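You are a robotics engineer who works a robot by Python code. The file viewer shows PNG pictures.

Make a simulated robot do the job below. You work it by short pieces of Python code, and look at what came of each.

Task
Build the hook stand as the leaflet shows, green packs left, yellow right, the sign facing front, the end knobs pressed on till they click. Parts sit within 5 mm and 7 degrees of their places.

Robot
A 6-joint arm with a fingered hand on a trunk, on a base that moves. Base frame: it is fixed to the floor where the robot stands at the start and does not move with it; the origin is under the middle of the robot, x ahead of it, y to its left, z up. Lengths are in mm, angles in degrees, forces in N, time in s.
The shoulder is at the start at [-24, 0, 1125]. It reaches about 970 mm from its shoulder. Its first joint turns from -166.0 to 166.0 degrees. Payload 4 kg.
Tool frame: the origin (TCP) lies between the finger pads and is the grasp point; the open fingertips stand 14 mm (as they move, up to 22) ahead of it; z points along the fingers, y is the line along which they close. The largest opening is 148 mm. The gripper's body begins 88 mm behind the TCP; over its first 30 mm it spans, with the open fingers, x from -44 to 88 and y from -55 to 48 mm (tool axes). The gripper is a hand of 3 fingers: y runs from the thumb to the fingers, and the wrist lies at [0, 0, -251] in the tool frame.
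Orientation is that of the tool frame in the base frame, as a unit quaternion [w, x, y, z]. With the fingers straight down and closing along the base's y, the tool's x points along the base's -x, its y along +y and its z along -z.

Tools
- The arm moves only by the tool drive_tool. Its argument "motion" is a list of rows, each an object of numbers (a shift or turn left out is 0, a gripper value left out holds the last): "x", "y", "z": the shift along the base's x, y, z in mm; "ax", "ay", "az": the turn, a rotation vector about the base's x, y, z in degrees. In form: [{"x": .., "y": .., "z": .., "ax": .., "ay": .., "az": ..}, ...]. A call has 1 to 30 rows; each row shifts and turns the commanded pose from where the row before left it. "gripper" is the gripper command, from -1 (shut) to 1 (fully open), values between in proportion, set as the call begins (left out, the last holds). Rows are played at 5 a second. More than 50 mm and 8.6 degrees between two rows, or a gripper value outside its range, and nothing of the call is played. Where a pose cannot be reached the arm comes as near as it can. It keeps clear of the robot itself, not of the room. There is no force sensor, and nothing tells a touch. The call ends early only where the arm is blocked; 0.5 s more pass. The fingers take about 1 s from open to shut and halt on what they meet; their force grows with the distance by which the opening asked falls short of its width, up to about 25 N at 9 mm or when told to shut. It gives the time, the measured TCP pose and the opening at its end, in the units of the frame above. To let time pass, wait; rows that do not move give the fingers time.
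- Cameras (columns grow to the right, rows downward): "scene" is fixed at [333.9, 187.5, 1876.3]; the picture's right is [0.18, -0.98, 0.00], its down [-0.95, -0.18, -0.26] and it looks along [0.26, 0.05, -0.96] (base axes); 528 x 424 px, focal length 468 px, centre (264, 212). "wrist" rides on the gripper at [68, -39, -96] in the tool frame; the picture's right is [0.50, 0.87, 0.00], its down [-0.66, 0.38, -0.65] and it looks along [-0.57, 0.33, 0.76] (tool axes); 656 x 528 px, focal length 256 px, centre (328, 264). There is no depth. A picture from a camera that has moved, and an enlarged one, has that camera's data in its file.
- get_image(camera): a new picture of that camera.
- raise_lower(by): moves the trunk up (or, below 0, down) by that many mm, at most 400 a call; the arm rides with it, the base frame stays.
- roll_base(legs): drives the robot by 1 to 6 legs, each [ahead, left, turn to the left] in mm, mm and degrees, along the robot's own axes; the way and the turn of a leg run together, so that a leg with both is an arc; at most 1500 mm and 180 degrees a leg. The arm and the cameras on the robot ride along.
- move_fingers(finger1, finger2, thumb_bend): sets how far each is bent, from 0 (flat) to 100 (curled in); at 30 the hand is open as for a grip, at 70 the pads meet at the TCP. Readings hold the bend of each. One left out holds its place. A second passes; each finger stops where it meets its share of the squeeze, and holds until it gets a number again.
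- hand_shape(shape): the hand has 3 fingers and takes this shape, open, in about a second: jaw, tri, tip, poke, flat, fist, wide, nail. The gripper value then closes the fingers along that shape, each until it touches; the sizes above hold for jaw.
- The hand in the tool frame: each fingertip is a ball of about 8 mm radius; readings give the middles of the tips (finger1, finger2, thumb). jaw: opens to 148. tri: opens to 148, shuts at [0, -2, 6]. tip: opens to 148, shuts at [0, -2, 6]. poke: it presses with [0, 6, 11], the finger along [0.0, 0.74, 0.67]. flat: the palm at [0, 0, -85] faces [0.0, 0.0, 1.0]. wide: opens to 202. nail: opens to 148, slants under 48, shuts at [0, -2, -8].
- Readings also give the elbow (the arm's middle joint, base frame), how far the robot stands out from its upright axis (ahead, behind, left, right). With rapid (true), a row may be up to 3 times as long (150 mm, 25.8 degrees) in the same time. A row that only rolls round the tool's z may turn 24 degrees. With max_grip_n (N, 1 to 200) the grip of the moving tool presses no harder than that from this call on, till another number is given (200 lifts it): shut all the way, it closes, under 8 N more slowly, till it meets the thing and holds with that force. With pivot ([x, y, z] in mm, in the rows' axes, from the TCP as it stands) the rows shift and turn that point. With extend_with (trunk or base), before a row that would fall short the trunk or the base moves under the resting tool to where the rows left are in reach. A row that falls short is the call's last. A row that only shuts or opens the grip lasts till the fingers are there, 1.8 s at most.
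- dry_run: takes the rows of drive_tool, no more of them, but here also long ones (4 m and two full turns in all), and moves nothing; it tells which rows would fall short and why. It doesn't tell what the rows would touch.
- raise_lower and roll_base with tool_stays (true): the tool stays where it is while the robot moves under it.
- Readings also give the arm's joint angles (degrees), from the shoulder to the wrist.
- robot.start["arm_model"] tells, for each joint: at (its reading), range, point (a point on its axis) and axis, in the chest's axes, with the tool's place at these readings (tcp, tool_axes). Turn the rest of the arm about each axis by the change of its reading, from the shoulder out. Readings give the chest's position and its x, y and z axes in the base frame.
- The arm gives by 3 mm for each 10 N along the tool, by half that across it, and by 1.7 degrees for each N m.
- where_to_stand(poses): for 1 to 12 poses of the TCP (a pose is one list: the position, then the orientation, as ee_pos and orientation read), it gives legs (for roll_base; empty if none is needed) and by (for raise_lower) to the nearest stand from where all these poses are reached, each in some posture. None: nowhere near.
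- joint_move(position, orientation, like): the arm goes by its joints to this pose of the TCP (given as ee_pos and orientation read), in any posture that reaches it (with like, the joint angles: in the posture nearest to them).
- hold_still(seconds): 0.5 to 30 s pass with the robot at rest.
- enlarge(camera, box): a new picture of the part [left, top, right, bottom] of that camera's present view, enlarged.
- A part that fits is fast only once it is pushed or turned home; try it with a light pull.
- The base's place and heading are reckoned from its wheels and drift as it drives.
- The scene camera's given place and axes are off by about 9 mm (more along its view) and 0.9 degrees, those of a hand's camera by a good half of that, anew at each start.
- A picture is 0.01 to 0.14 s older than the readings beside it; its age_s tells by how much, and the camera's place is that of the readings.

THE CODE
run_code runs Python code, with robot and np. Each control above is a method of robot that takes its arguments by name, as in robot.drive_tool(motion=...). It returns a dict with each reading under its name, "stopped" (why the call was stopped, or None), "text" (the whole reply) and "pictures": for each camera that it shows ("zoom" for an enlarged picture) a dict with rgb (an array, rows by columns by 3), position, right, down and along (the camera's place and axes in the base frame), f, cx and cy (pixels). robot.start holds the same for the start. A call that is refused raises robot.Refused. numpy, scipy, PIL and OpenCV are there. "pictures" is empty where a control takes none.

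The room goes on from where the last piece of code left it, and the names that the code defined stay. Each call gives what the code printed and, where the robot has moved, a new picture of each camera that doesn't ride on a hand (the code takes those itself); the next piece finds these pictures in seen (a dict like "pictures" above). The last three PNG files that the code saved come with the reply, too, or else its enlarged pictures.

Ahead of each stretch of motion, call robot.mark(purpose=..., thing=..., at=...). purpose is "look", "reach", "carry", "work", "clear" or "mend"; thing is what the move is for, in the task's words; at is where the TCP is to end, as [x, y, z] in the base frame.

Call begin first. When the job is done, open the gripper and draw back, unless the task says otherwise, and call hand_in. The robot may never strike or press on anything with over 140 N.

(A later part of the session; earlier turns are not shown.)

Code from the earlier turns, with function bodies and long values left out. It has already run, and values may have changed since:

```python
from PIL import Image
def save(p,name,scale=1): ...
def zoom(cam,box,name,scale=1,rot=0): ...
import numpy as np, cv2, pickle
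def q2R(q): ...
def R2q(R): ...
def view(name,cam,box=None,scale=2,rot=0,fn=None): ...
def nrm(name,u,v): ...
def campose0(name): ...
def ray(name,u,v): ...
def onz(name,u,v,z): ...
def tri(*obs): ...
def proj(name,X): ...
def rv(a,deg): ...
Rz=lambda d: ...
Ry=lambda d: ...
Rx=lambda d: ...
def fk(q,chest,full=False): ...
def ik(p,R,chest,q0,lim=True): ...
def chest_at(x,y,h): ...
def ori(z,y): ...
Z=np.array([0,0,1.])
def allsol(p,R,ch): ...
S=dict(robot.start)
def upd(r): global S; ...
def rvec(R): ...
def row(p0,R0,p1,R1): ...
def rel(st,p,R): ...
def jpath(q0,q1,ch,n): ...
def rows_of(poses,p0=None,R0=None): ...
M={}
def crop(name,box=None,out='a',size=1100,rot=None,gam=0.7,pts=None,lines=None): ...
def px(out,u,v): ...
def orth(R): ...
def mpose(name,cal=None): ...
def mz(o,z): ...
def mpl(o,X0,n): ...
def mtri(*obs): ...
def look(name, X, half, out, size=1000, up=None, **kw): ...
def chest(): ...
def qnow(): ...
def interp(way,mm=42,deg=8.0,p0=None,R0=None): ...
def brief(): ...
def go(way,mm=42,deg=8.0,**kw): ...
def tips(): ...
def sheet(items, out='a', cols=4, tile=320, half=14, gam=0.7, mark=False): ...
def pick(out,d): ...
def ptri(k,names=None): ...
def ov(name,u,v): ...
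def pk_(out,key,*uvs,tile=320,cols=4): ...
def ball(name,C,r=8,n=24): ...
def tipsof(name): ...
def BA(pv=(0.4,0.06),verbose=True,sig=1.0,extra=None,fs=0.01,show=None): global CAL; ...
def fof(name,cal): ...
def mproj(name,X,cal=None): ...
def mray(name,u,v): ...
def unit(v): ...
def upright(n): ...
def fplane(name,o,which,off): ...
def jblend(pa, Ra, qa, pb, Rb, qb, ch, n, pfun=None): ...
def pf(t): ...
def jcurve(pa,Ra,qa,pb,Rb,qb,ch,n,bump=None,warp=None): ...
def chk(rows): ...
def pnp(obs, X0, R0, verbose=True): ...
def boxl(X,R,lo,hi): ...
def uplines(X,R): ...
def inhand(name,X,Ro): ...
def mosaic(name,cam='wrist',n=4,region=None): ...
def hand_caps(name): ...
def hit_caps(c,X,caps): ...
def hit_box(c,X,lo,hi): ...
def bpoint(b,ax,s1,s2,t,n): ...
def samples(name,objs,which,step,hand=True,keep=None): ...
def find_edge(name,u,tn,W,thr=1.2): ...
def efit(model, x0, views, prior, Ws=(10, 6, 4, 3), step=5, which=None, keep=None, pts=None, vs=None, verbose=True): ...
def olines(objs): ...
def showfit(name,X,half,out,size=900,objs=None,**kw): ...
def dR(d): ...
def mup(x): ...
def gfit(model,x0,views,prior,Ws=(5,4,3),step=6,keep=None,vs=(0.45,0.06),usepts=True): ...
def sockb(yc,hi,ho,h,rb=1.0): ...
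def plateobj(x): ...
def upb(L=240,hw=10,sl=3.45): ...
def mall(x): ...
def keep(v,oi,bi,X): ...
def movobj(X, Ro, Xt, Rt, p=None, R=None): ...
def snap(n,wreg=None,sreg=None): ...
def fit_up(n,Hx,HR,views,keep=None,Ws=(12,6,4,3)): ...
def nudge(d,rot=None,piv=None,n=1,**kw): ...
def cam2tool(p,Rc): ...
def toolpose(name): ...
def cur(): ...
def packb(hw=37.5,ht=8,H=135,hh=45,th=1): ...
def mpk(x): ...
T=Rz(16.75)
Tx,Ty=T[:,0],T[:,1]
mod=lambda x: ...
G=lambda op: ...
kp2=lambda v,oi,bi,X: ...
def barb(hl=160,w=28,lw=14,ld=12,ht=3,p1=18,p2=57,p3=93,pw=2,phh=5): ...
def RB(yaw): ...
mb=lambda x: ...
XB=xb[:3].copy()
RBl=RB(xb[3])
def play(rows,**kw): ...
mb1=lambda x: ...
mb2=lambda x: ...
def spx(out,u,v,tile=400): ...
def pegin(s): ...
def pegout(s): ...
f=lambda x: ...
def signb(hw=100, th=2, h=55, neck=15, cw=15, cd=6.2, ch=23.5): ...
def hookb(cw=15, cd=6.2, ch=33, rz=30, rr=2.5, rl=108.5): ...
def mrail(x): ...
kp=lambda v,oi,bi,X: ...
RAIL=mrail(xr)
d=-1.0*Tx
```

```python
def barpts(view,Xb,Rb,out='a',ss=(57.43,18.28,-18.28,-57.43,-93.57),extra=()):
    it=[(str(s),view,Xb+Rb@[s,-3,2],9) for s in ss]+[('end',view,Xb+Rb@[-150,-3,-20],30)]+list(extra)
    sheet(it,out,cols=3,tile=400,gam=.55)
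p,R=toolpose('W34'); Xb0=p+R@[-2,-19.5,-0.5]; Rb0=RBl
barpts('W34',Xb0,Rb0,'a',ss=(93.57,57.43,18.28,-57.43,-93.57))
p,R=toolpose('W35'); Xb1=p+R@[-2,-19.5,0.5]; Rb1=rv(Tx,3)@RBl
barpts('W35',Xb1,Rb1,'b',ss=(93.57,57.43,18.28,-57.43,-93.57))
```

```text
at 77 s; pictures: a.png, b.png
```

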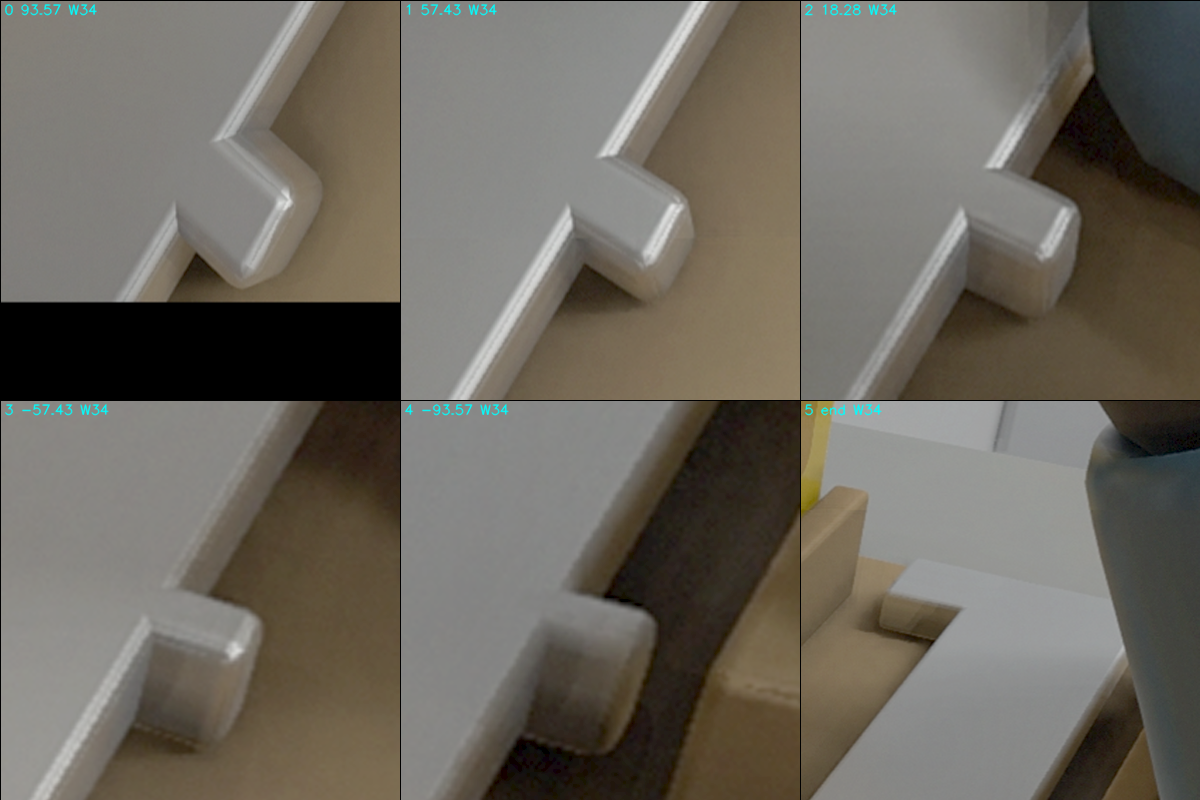

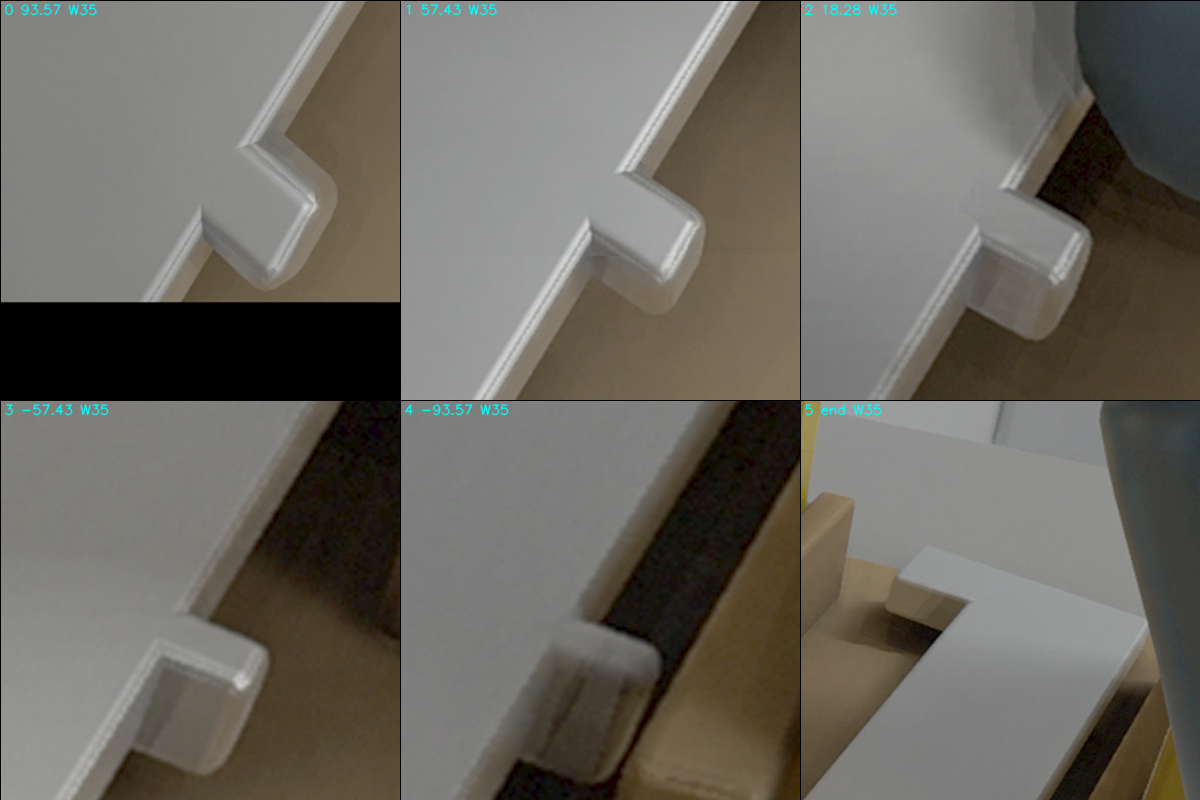

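```python
def pin(s,sg=1): return np.array([s+sg*1.3,-3,-0.7])
MP=[pin(93.57),pin(93.57,-1),pin(57.43),pin(57.43,-1),pin(18.28),pin(18.28,-1),pin(-57.43),np.array([-146.9,-3,-24]),np.array([-147.1,-2.8,-35.8]),np.array([-159.7,-2.8,-35.7])]
A_=[(175,204),(212,139),(567,204),(596,156),(961,207),(985,167),(145,617),(965,608),(884,594),(919,560)]
B_=[(201,206),(237,146),(587,219),(615,171),(976,227),(999,187),(158,643),(974,601),(895,575),(926,545)]
Xa,Ra=pnp([(m,spx('a',*q)) for m,q in zip(MP,A_)],Xb0,Rb0); h=inhand('W34',Xa,Ra); print(h[0],rvec(h[1]@np.array([[1,0,0],[0,0,-1],[0,1,0]]).T),T.T@Xa)
Xb_,Rb_=pnp([(m,spx('b',*q)) for m,q in zip(MP,B_)],Xb1,Rb1); h=inhand('W35',Xb_,Rb_); print(h[0],rvec(h[1]@np.array([[1,0,0],[0,0,-1],[0,1,0]]).T),T.T@Xb_)
for m in ([-160,3,0],[-160,3,-36],[160,3,0],[0,-3,0],[0,-3,-24]): print(m,T.T@(Xb_+Rb_@m),h[0]+h[1]@m)
```

```text
res [ 1.2 -1.  -1.7  0.8  0.5 -1.2 -1.2  1.3  1.3 -0.5  0.4  0.6  1.3  0.9  0.6 -0.8 -3.7  1.   1.2 -0.9]
[ -2.4  -20.4    0.39] [ 0.05 -0.04 -0.23] [ 740.7  -158.72  808.01]
res [ 1.6 -2.4 -2.2  2.2  0.8 -0.7 -1.3  1.1  1.2 -0.5  0.1 -0.   1.8  1.3  1.2  0.2 -2.9  0.  -0.5 -1. ]
[ -2.61 -20.81   2.89] [-6.12  2.85  0.02] [ 737.21 -156.68  817.72]
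[-160, 3, 0] [ 739.86 -316.26  806.05] [-162.27  -20.12   13.81]
[-160, 3, -36] [ 775.62 -315.97  810.13] [-162.37   15.68    9.97]
[160, 3, 0] [735.24   3.23 823.43] [157.34 -20.87  -2.08]
[0, -3, 0] [ 736.87 -156.85  820.69] [ -2.76 -21.13  -0.09]
[0, -3, -24] [ 760.72 -156.65  823.41] [-2.83  2.73 -2.65]
at 77 s; pictures: none, as the robot has not moved
```

```python
r=upd(robot.hold_still(seconds=0.5)); print(S['fingertips'],S['bend'],S['finger_gap'])
mosaic('W36'); tp=tipsof('W36')
look('W36',toolpose('W35')[0],50,'b',1300,gam=.55,lines=sum([ball('W36',t) for t in tp],[]))
barpts('W36',Xb1,Rb1,'a',ss=(93.57,57.43,18.28,-57.43,-93.57))
```

```text
[[12.0, 10.7, -8.3], [-11.9, 7.1, -11.2], [1.0, -24.5, -6.8]] [71.0, 73.0, 54.0] 22.4
at 77 s; pictures: scene, b.png, a.png
```

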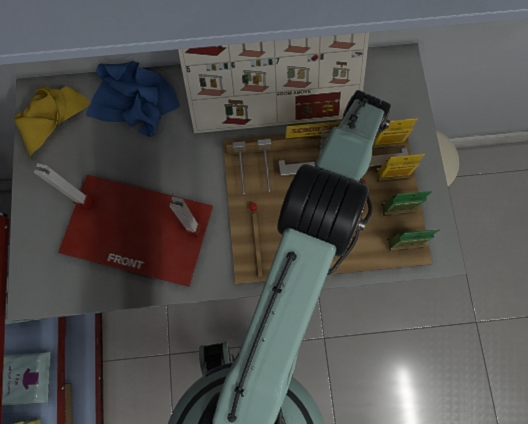

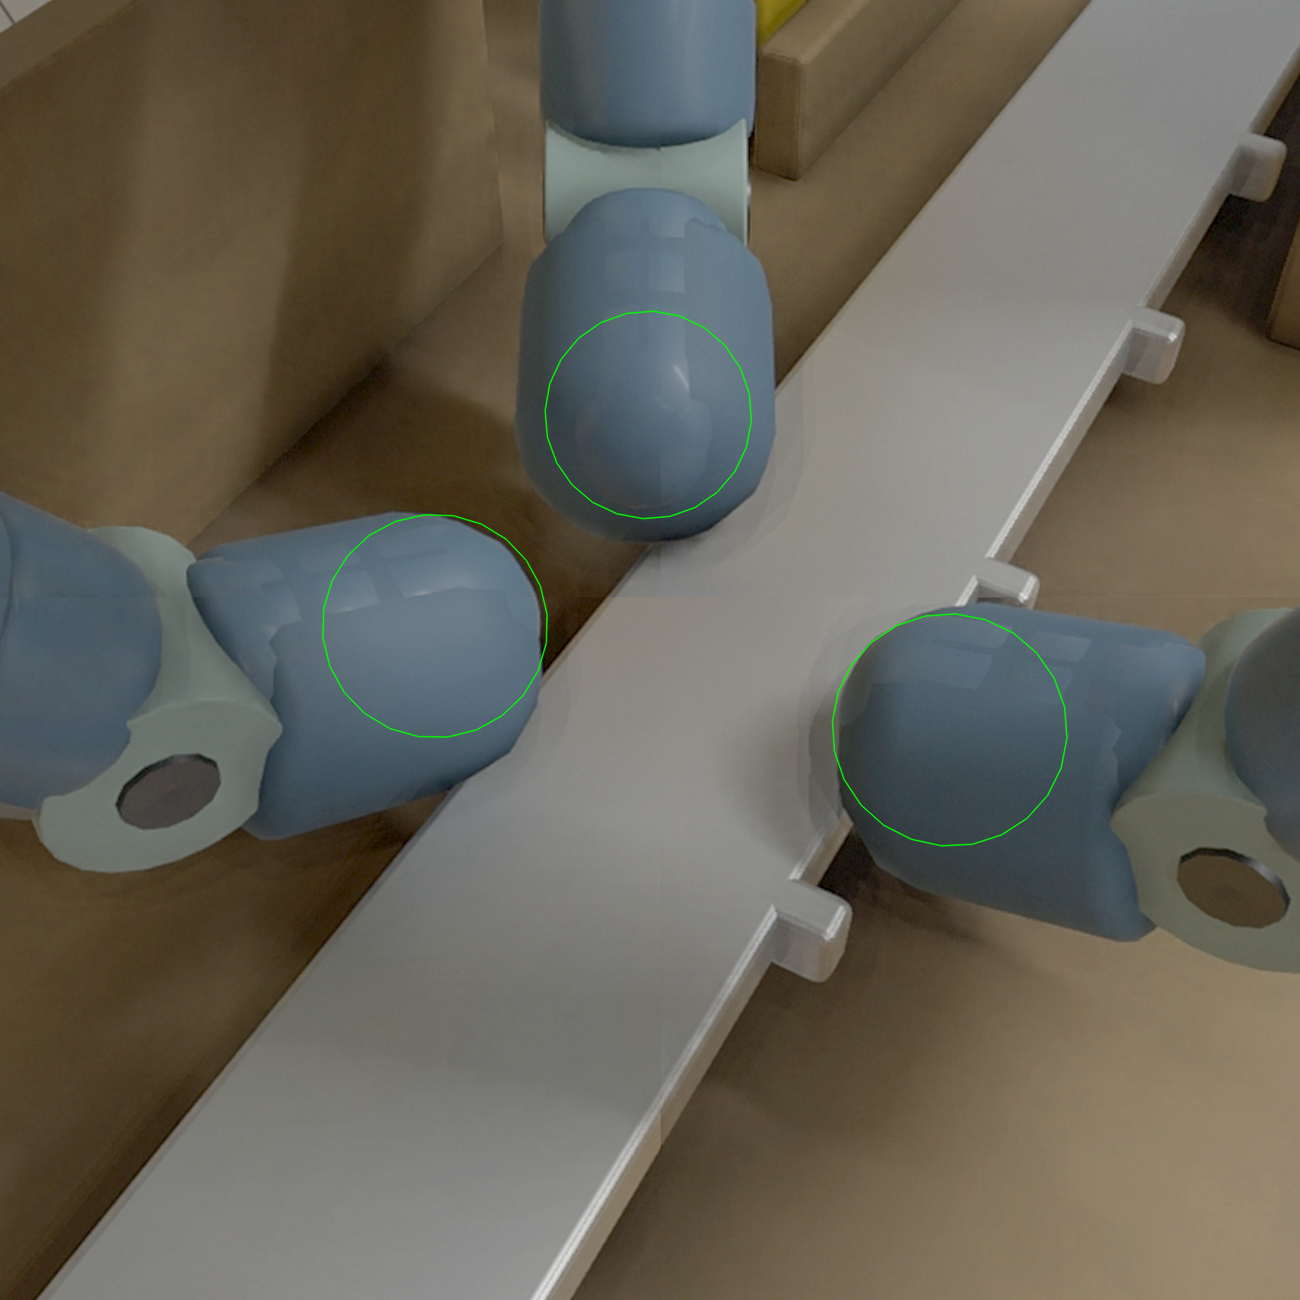

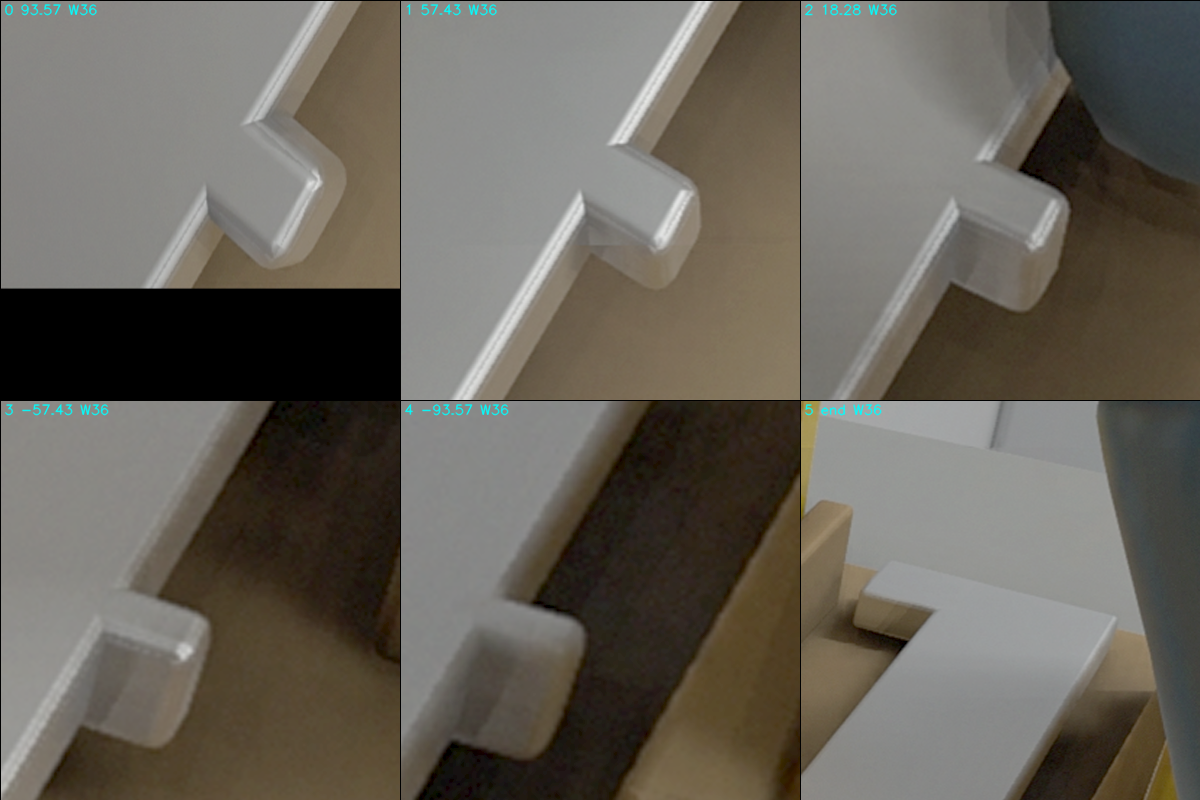

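```python
robot.mark(purpose='mend',thing='crossbar',at=[764,67,823])
play([dict(z=-4.5),dict(z=-4)])
d=-4*Tx+0.5*Ty
play([dict(z=5),dict(z=11),dict(x=d[0],y=d[1],z=5),dict(x=d[0],y=d[1])],gripper=G(84),max_grip_n=9); print(S['fingertips'])
r=upd(robot.move_fingers(finger1=47,finger2=47,thumb_bend=61)); print(S['fingertips'],S['bend'])
mosaic('W37')
x=efit(lambda x:RAIL,[0.],['W37'],[1],Ws=(25,14,8,4),keep=kp,vs=(1.5,.1),step=3)
print('TCP in tray axes',T.T@toolpose('W37')[0],T.T@cur()[0])
crop('W37',None,'b',1000); barpts('W37',XB+2*Tx,RBl,'a',ss=(57.43,18.28,-18.28,-57.43,-93.57))
```

```text
t 77.9 p [770.44  72.58 812.17] z [0.004, 0.005, -1.0] y [0.955, 0.298, 0.005] gap 21.7 q [ 27.8  52.8  75.8   5.5  44.6 -32.4] stop None
t 79.2 p [763.11  70.04 834.09] z [0.005, 0.004, -1.0] y [0.955, 0.298, 0.006] gap 90.6 q [ 28.1  49.6  78.5   5.5  45.1 -32.8] stop None
[[41.8, 24.9, 6.1], [-41.5, 25.1, 6.1], [0.2, -49.1, 6.2]]
[[43.1, 24.8, 6.8], [-42.9, 25.3, 5.8], [-0.7, -27.7, 5.6]] [47.0, 47.0, 60.0]
x [0.] 
sd [1.]
   W37 25 med 0.39 [ 0.29 -0.75 -0.64  0.05 -0.01 -0.05]
TCP in tray axes [ 751.03 -153.64  833.3 ] [ 750.99 -152.89  833.98]
at 80 s; pictures: scene, b.png, a.png
```

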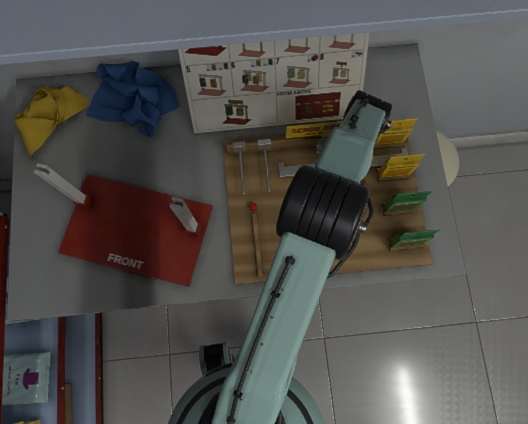

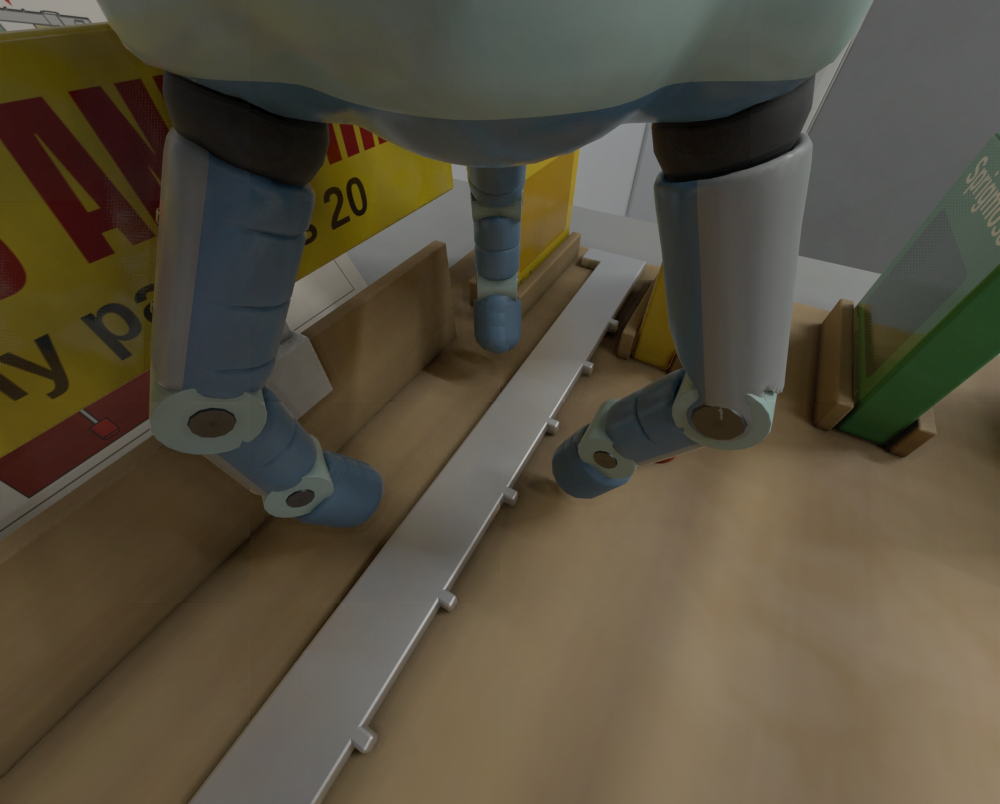

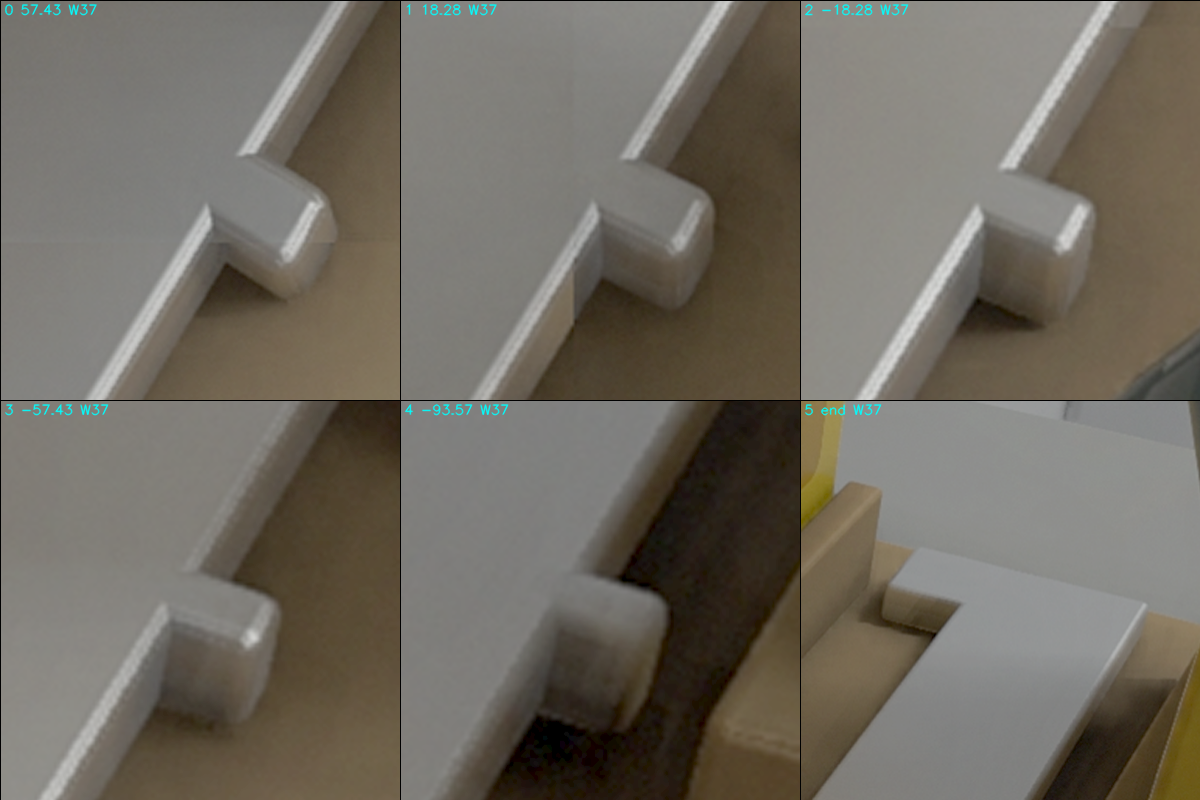

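```python
LUG=[np.array([-146.9,-3,-24]),np.array([-147.1,-2.8,-35.8]),np.array([-159.7,-2.8,-35.7]),np.array([-159.6,-2.7,-0.3])]
ob=[(pin(57.43),(207,203)),(pin(57.43,-1),(236,155)),(pin(18.28),(594,203)),(pin(18.28,-1),(620,159)),(pin(-18.28),(978,205)),(pin(-18.28,-1),(1000,168)),(pin(-57.43),(164,603)),(LUG[0],(963,603)),(LUG[1],(884,585)),(LUG[2],(918,548)),(LUG[3],(1145,604))]
Xa,Ra=pnp([(m,spx('a',*q)) for m,q in ob],XB,RBl); h=inhand('W37',Xa,Ra); BT=np.array([[1,0,0],[0,0,-1],[0,1,0]]); print(h[0],rvec(h[1]@BT.T),T.T@Xa,T.T@rvec(Ra@RBl.T))
print(toolpose('W37')[1][:,2]@T)
```

```text
res [-0.3 -1.7 -1.8  0.5  1.1 -0.4  0.6 -0.1  0.9  0.9  0.3  1.5  1.6  0.7  0.  -0.  -3.5  0.  -1.  -0.8  1.7 -0.4]
[ -4.62 -10.82  25.19] [ 0.4  -0.25 -0.9 ] [ 740.4  -158.29  808.04] [-0.09  0.06  1.04]
[ 0.01  0.   -1.  ]
at 80 s; pictures: none, as the robot has not moved
```

```python
rot=1.5*Ty+0.95*Z; d=-3*Ty+0.3*Tx
play([dict(x=d[0],y=d[1],z=-6,ax=rot[0],ay=rot[1],az=rot[2]),dict(z=-3.5),dict(z=-2)]); print(S['fingertips'],S['chest position'])
r=upd(robot.move_fingers(finger1=53,finger2=53,thumb_bend=63)); print(S['fingertips'],S['bend'])
mosaic('W38')
x=efit(lambda x:RAIL,[0.],['W38'],[1],Ws=(25,14,8,4),keep=kp,vs=(1.5,.1),step=3)
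print('TCP in tray axes',T.T@toolpose('W38')[0],T.T@cur()[0],toolpose('W38')[1][:,2]@T)
look('W38',toolpose('W38')[0]+[0,0,-8],50,'b',1300,gam=.55);
```

```text
t 81.5 p [763.79  67.07 823.2 ] z [-0.019, -0.002, -1.0] y [0.952, 0.307, -0.019] gap 50.9 q [ 28.1  51.7  76.    4.5  46.7 -32.5] stop None
[[43.1, 24.8, 6.8], [-42.9, 25.3, 5.8], [0.0, -25.2, 6.0]] [141.3, 185.3, 1128.9]
[[36.8, 19.9, 5.7], [-35.3, 20.5, 5.7], [0.2, -21.0, 5.7]] [52.0, 53.0, 62.0]
x [0.] 
sd [1.]
   W38 17 med 0.23 [ 0.93 -1.22 -0.58  0.01 -0.03 -0.03]
TCP in tray axes [ 751.42 -157.61  823.16] [ 750.87 -156.15  823.72] [-0.02  0.   -1.  ]
at 83 s; pictures: scene, b.png
```

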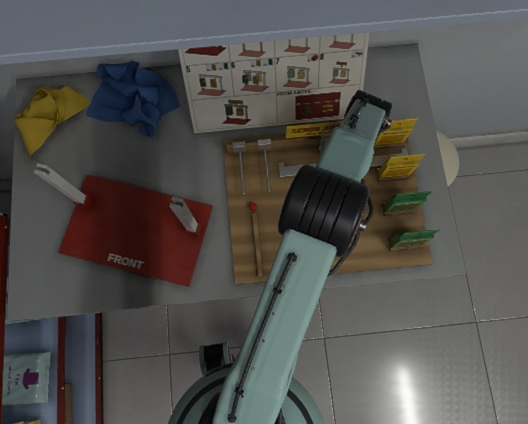

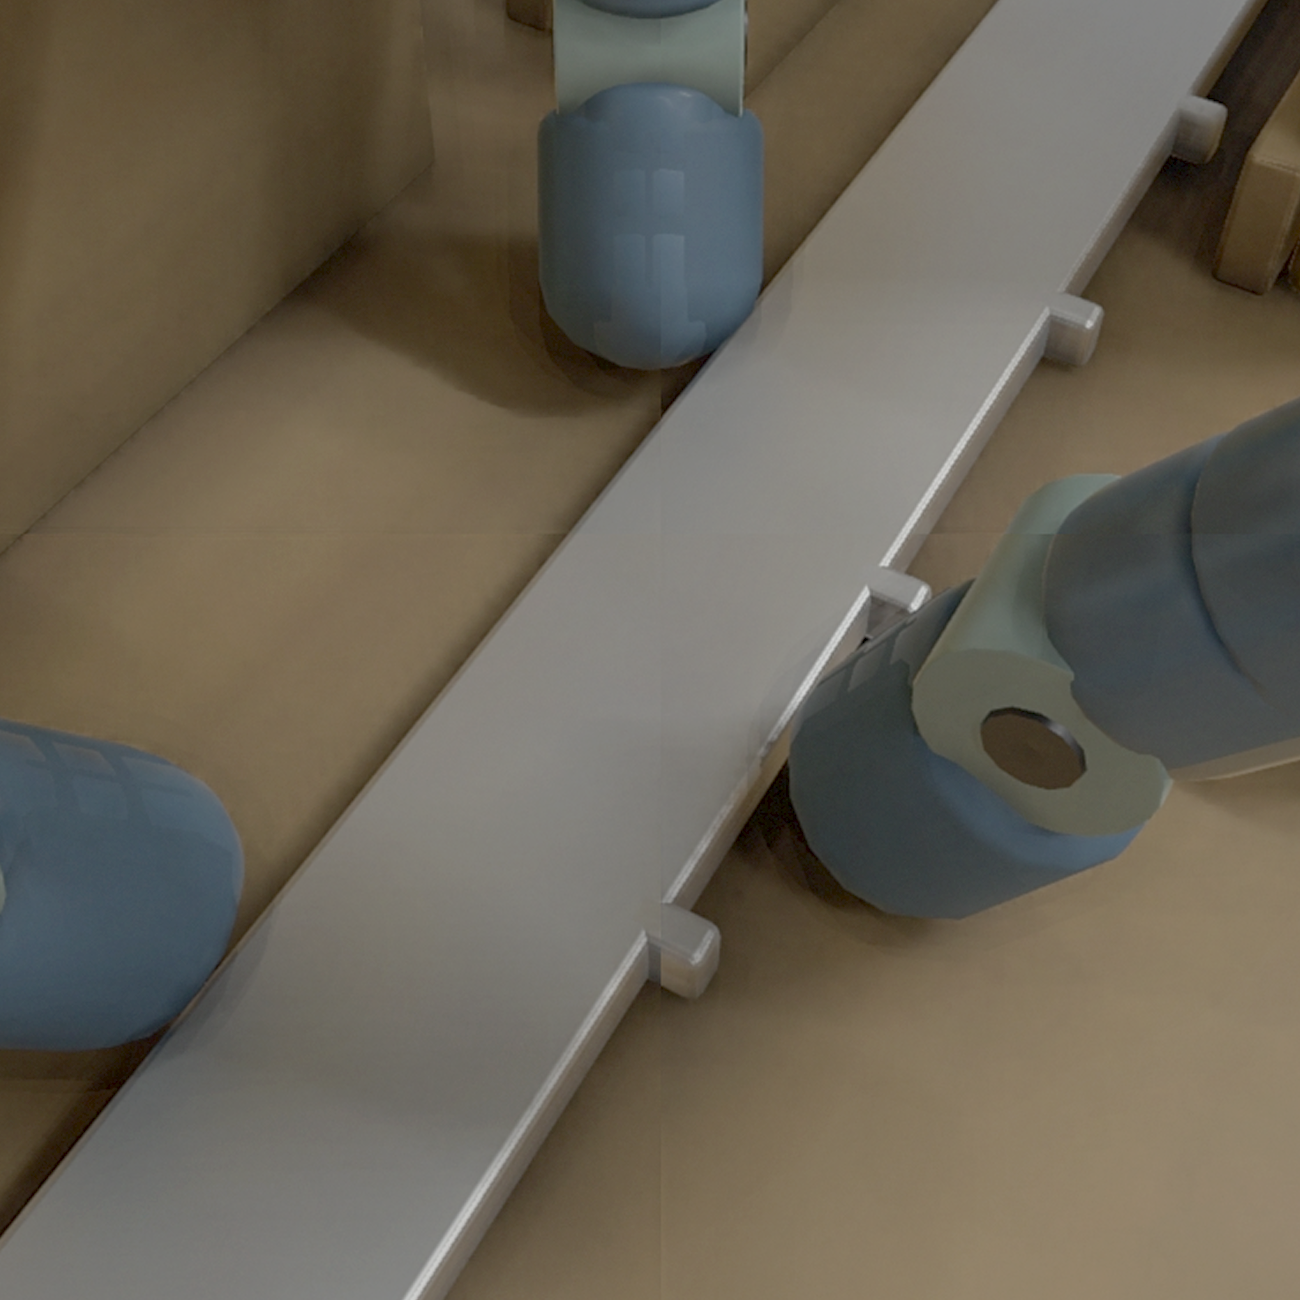

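```python
import inspect
robot.mark(purpose='mend',thing='crossbar',at=[764,67,823])
upd(robot.move_fingers(thumb_bend=72)); print(S['bend'],S['fingertips'],S['finger_gap']); brief()
snap('39',wreg=[0,0,656,528])
crop('W39',None,'a',1300)
```

```text
[52.0, 52.0, 68.0] [[35.6, 20.3, 4.9], [-36.7, 20.0, 6.2], [0.1, -14.1, 7.2]] 35.4
t 84.1 p [763.67  66.76 823.8 ] z [-0.019, -0.003, -1.0] y [0.952, 0.307, -0.019] gap 35.4 q [ 28.1  51.7  76.1   4.4  46.7 -32.5] stop None
at 84 s; pictures: scene, a.png
```

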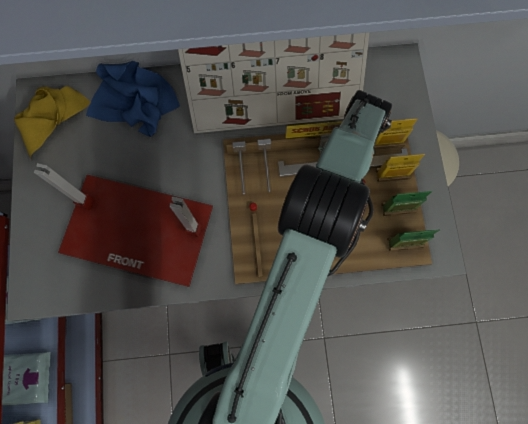

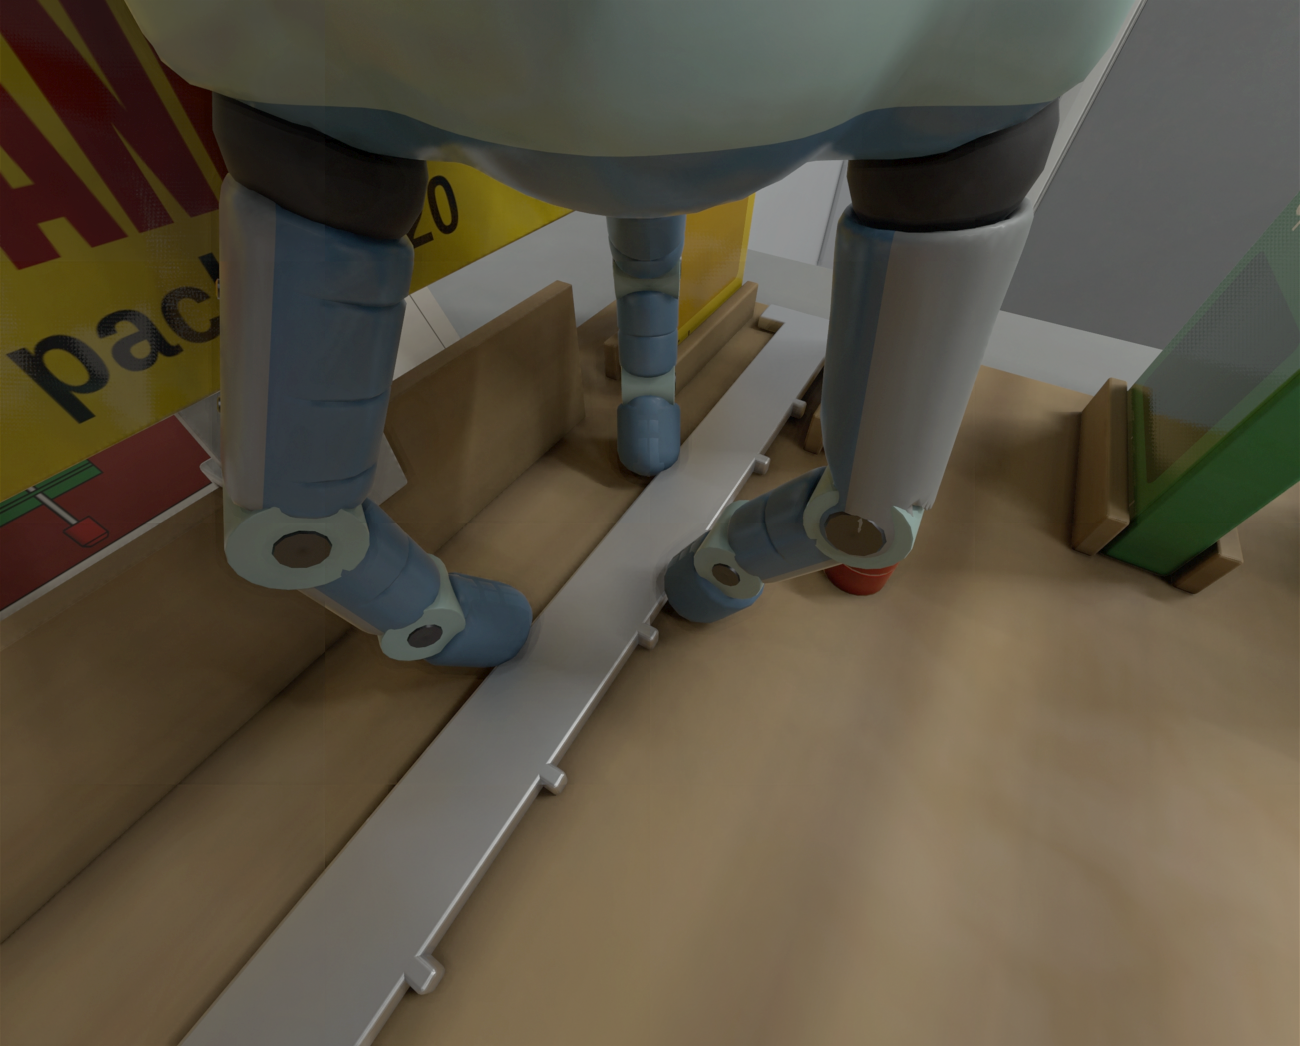

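```python
p,R=cur()
Xb=T@[740.4,-157.5,809.1]
look('W39',Xb+Tx*10+Z*3,45,'a',1100,gam=.5)
look('W38',Xb+Tx*10+Z*3,45,'b',1100,gam=.5)
```

```text
at 84 s; pictures: a.png, b.png
```

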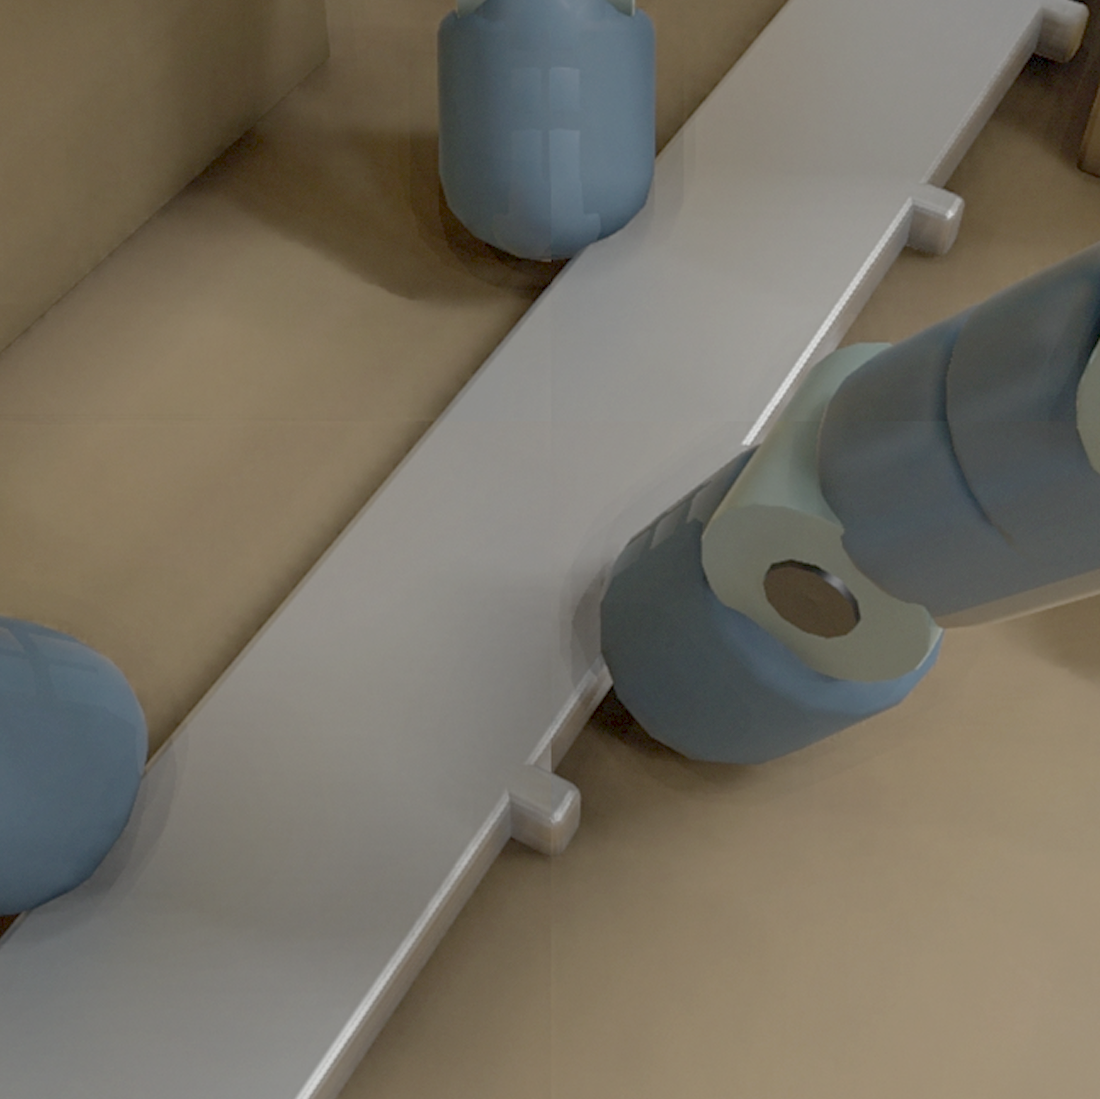

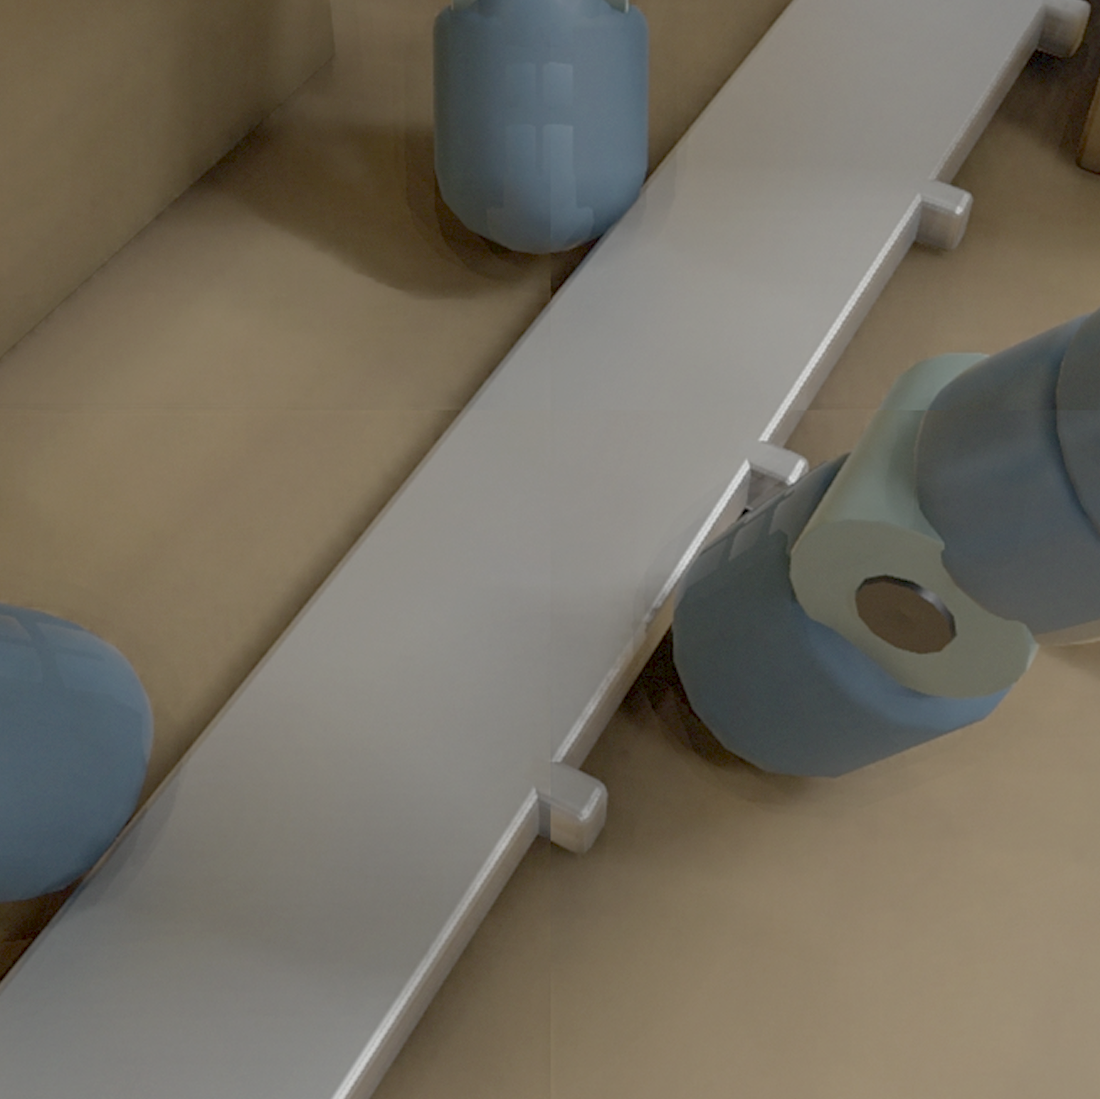

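```python
robot.mark(purpose='carry',thing='crossbar',at=[543,524,1040])
nudge([0,0,12],n=3)
print(S['bend'],S['fingertips'],S['finger_gap'])
snap('40')
crop('W40',None,'a',1300)
p,R=cur()
look('W40',Xb+Tx*10+Z*13,45,'b',1100,gam=.5)
```

```text
t 85.1 p [763.08  66.   834.39] z [-0.023, 0.0, -1.0] y [0.952, 0.305, -0.021] gap 33.7 q [ 28.2  50.5  76.4   4.5  47.7 -32.5] stop None
[52.0, 53.0, 69.0] [[35.6, 20.3, 4.9], [-34.2, 18.9, 5.9], [-0.7, -13.0, 6.8]] 33.7
at 85 s; pictures: scene, a.png, b.png
```

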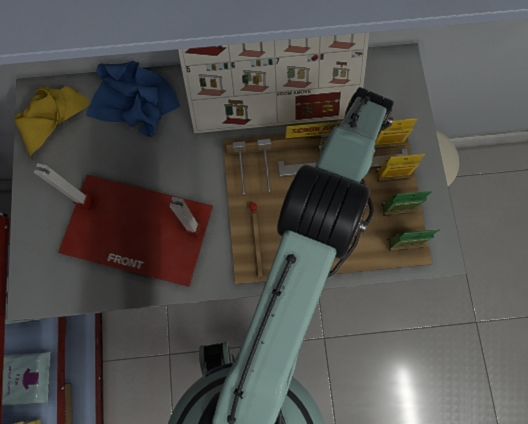

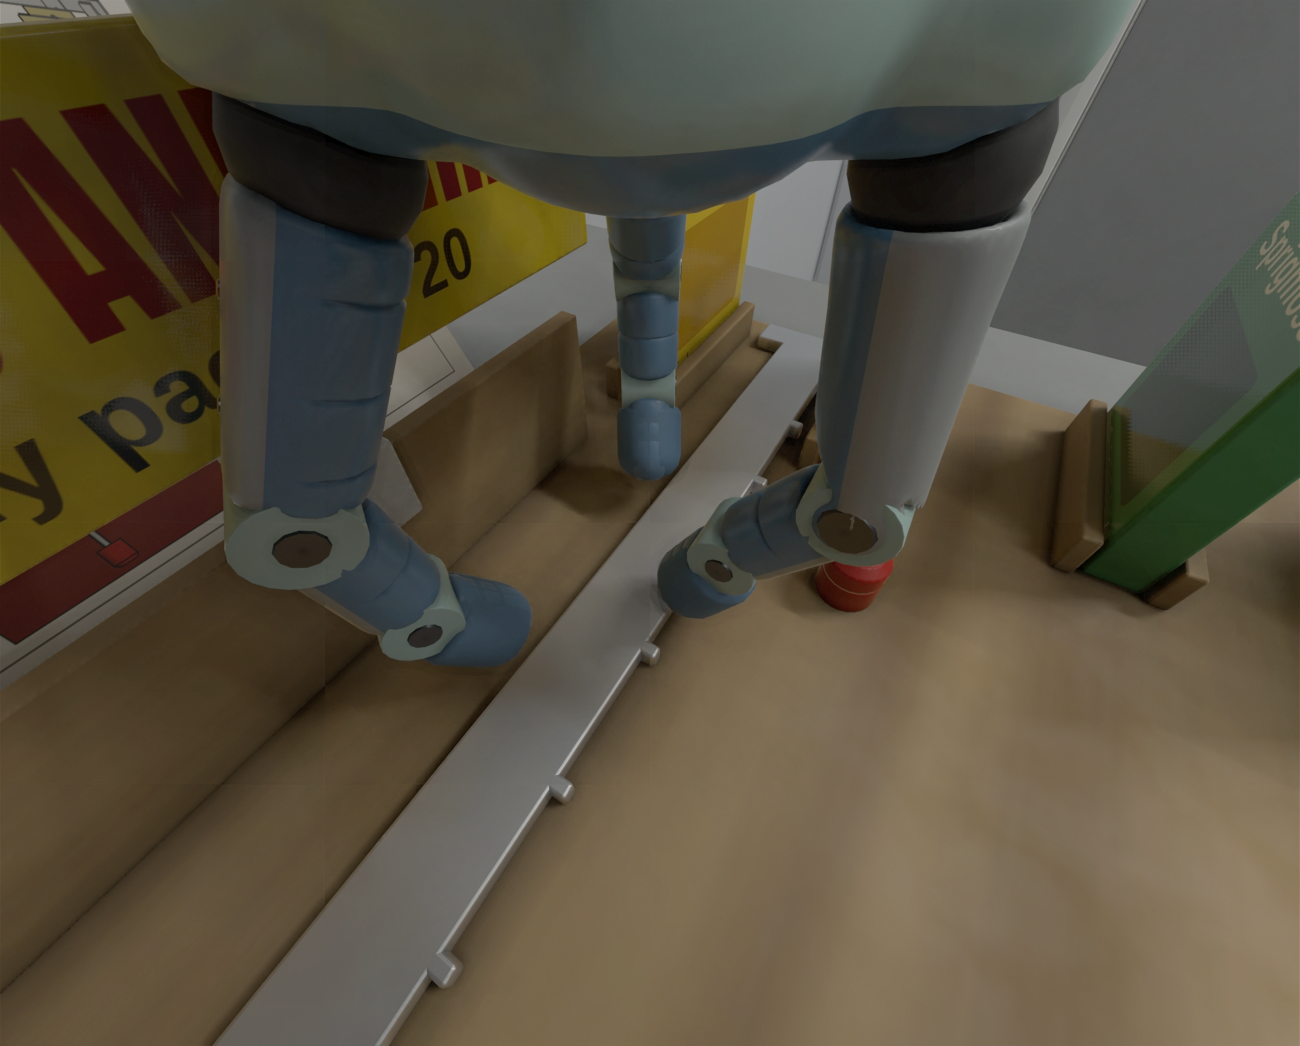

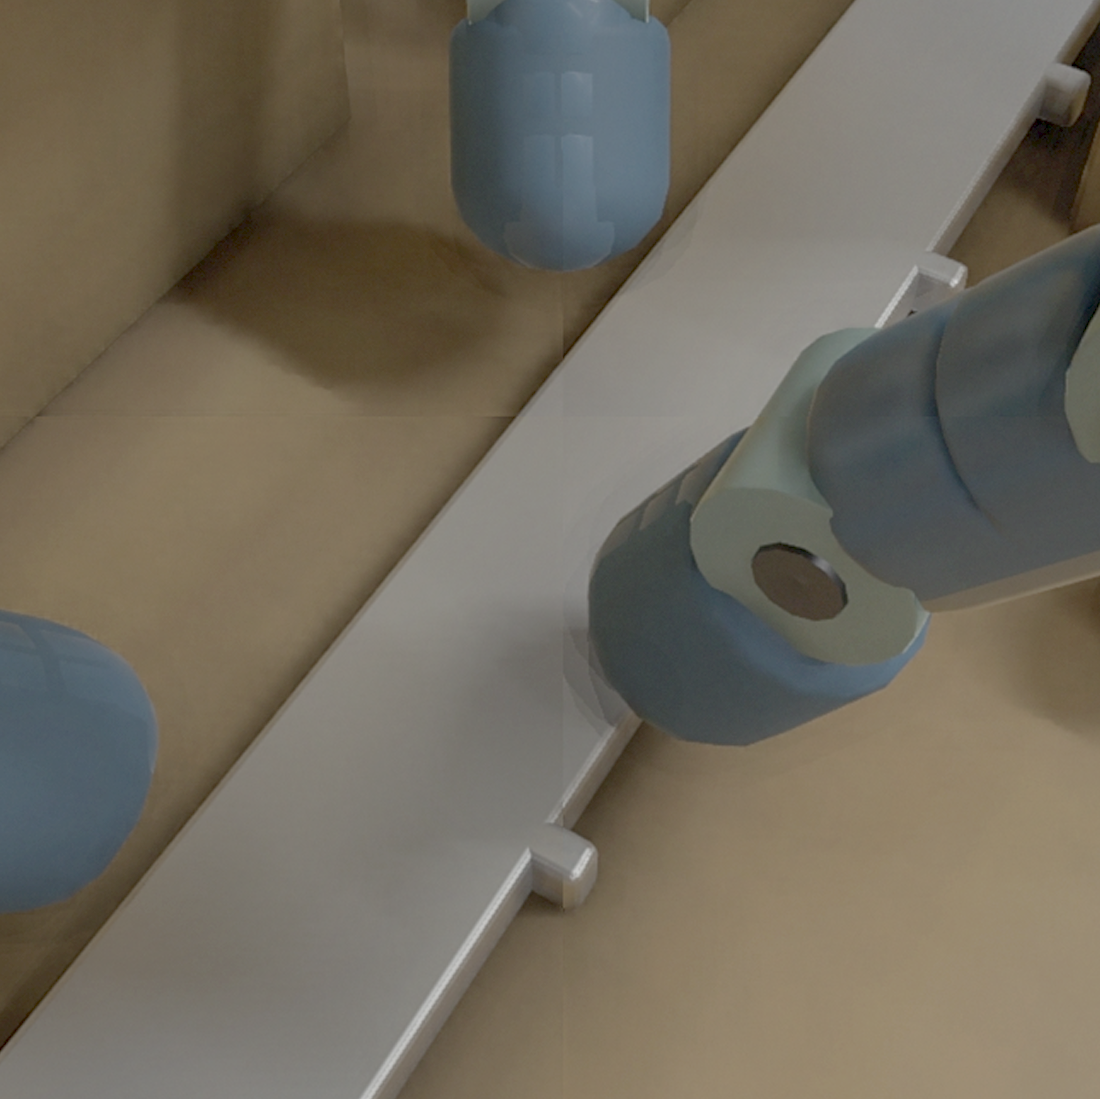

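```python
for k in [k for k in M if k[0]=='W' and k[1:].isdigit() and int(k[1:])>=26]:
    s=M[k]['S']; p,R=toolpose(k)
    print(k,s['time'],(T.T@p).round(1),s.get('shape'),s.get('bend'),s['finger_gap'],s['fingertips'])
ks=[k for k in ['W31','W32','W33','W34','W35','W36'] if k in M]
ims=[]
for k in ks:
    o=crop(k,[700,500,1900,1500],'_t',600,gam=.55); cv2.putText(o,k,(5,20),0,.7,(0,255,255),2); ims.append(o)
while len(ims)<6: ims.append(np.zeros_like(ims[0]))
import os; os.remove('_t.png')
Image.fromarray(np.vstack([np.hstack(ims[:3]),np.hstack(ims[3:6])])).save('a.png')
```

```text
W26 63.8 [ 750.8 -152.3  823.2] fingers [55.0, 54.0, 64.0] 36.7 [[31.1, 18.0, 5.6], [-34.0, 18.3, 5.9], [0.7, -21.9, 7.5]]
W27 64.7 [ 752.1 -153.9  823.5] fingers [55.0, 54.0, 66.0] 33.7 [[31.1, 18.0, 5.6], [-32.9, 18.5, 5.7], [-0.4, -19.3, 6.6]]
W28 65.8 [ 750.8 -152.9  832.8] fingers [55.0, 54.0, 69.0] 29.7 [[31.1, 18.0, 5.6], [-32.9, 18.5, 5.7], [0.0, -12.2, 7.8]]
W29 68.5 [ 753.  -154.1  846.4] nail [48.0, 46.0, 41.0] 96.7 [[42.7, 24.8, 7.0], [-44.5, 25.8, 6.4], [-0.2, -57.8, 7.0]]
W30 69.8 [ 753.  -154.1  846.4] nail [65.0, 65.0, 51.0] 45.7 [[23.0, 13.7, -9.2], [-23.0, 13.9, -10.3], [0.3, -29.3, -6.4]]
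W31 71.2 [ 758.5 -155.2  826.1] nail [58.0, 58.0, 43.0] 51.5 [[30.0, 17.4, -4.7], [-29.9, 17.0, -4.5], [0.5, -34.2, -6.3]]
W32 72.3 [ 760.  -155.4  813.7] nail [58.0, 58.0, 43.0] 51.5 [[30.0, 17.4, -4.7], [-29.9, 17.0, -4.5], [0.5, -34.2, -6.3]]
W33 74.0 [ 760.4 -155.1  809.3] nail [61.0, 62.0, 50.0] 47.5 [[27.5, 15.9, -8.0], [-27.2, 14.6, -8.1], [0.5, -31.7, -8.1]]
W34 75.8 [ 761.1 -156.1  808.5] nail [70.0, 66.0, 53.0] 28.5 [[13.9, 10.2, -7.2], [-20.3, 11.6, -7.9], [0.2, -27.3, -8.2]]
W35 76.7 [ 758.  -153.8  820.8] nail [72.0, 71.0, 53.0] 25.3 [[11.7, 10.2, -8.8], [-14.2, 8.7, -10.7], [0.5, -25.3, -7.3]]
W36 77.2 [ 758.1 -154.2  820.8] nail [71.0, 73.0, 54.0] 22.4 [[12.0, 10.7, -8.3], [-11.9, 7.1, -11.2], [1.0, -24.5, -6.8]]
W37 80.4 [ 751.  -153.6  833.3] fingers [47.0, 47.0, 60.0] 53.4 [[43.1, 24.8, 6.8], [-42.9, 25.3, 5.8], [-0.7, -27.7, 5.6]]
W38 82.8 [ 751.4 -157.6  823.2] fingers [52.0, 53.0, 62.0] 39.8 [[36.8, 19.9, 5.7], [-35.3, 20.5, 5.7], [0.2, -21.0, 5.7]]
W39 84.1 [ 750.5 -156.2  823.8] fingers [52.0, 52.0, 68.0] 35.4 [[35.6, 20.3, 4.9], [-36.7, 20.0, 6.2], [0.1, -14.1, 7.2]]
W40 85.1 [ 749.7 -156.7  834.4] fingers [52.0, 53.0, 69.0] 33.7 [[35.6, 20.3, 4.9], [-34.2, 18.9, 5.9], [-0.7, -13.0, 6.8]]
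at 85 s; pictures: a.png
```

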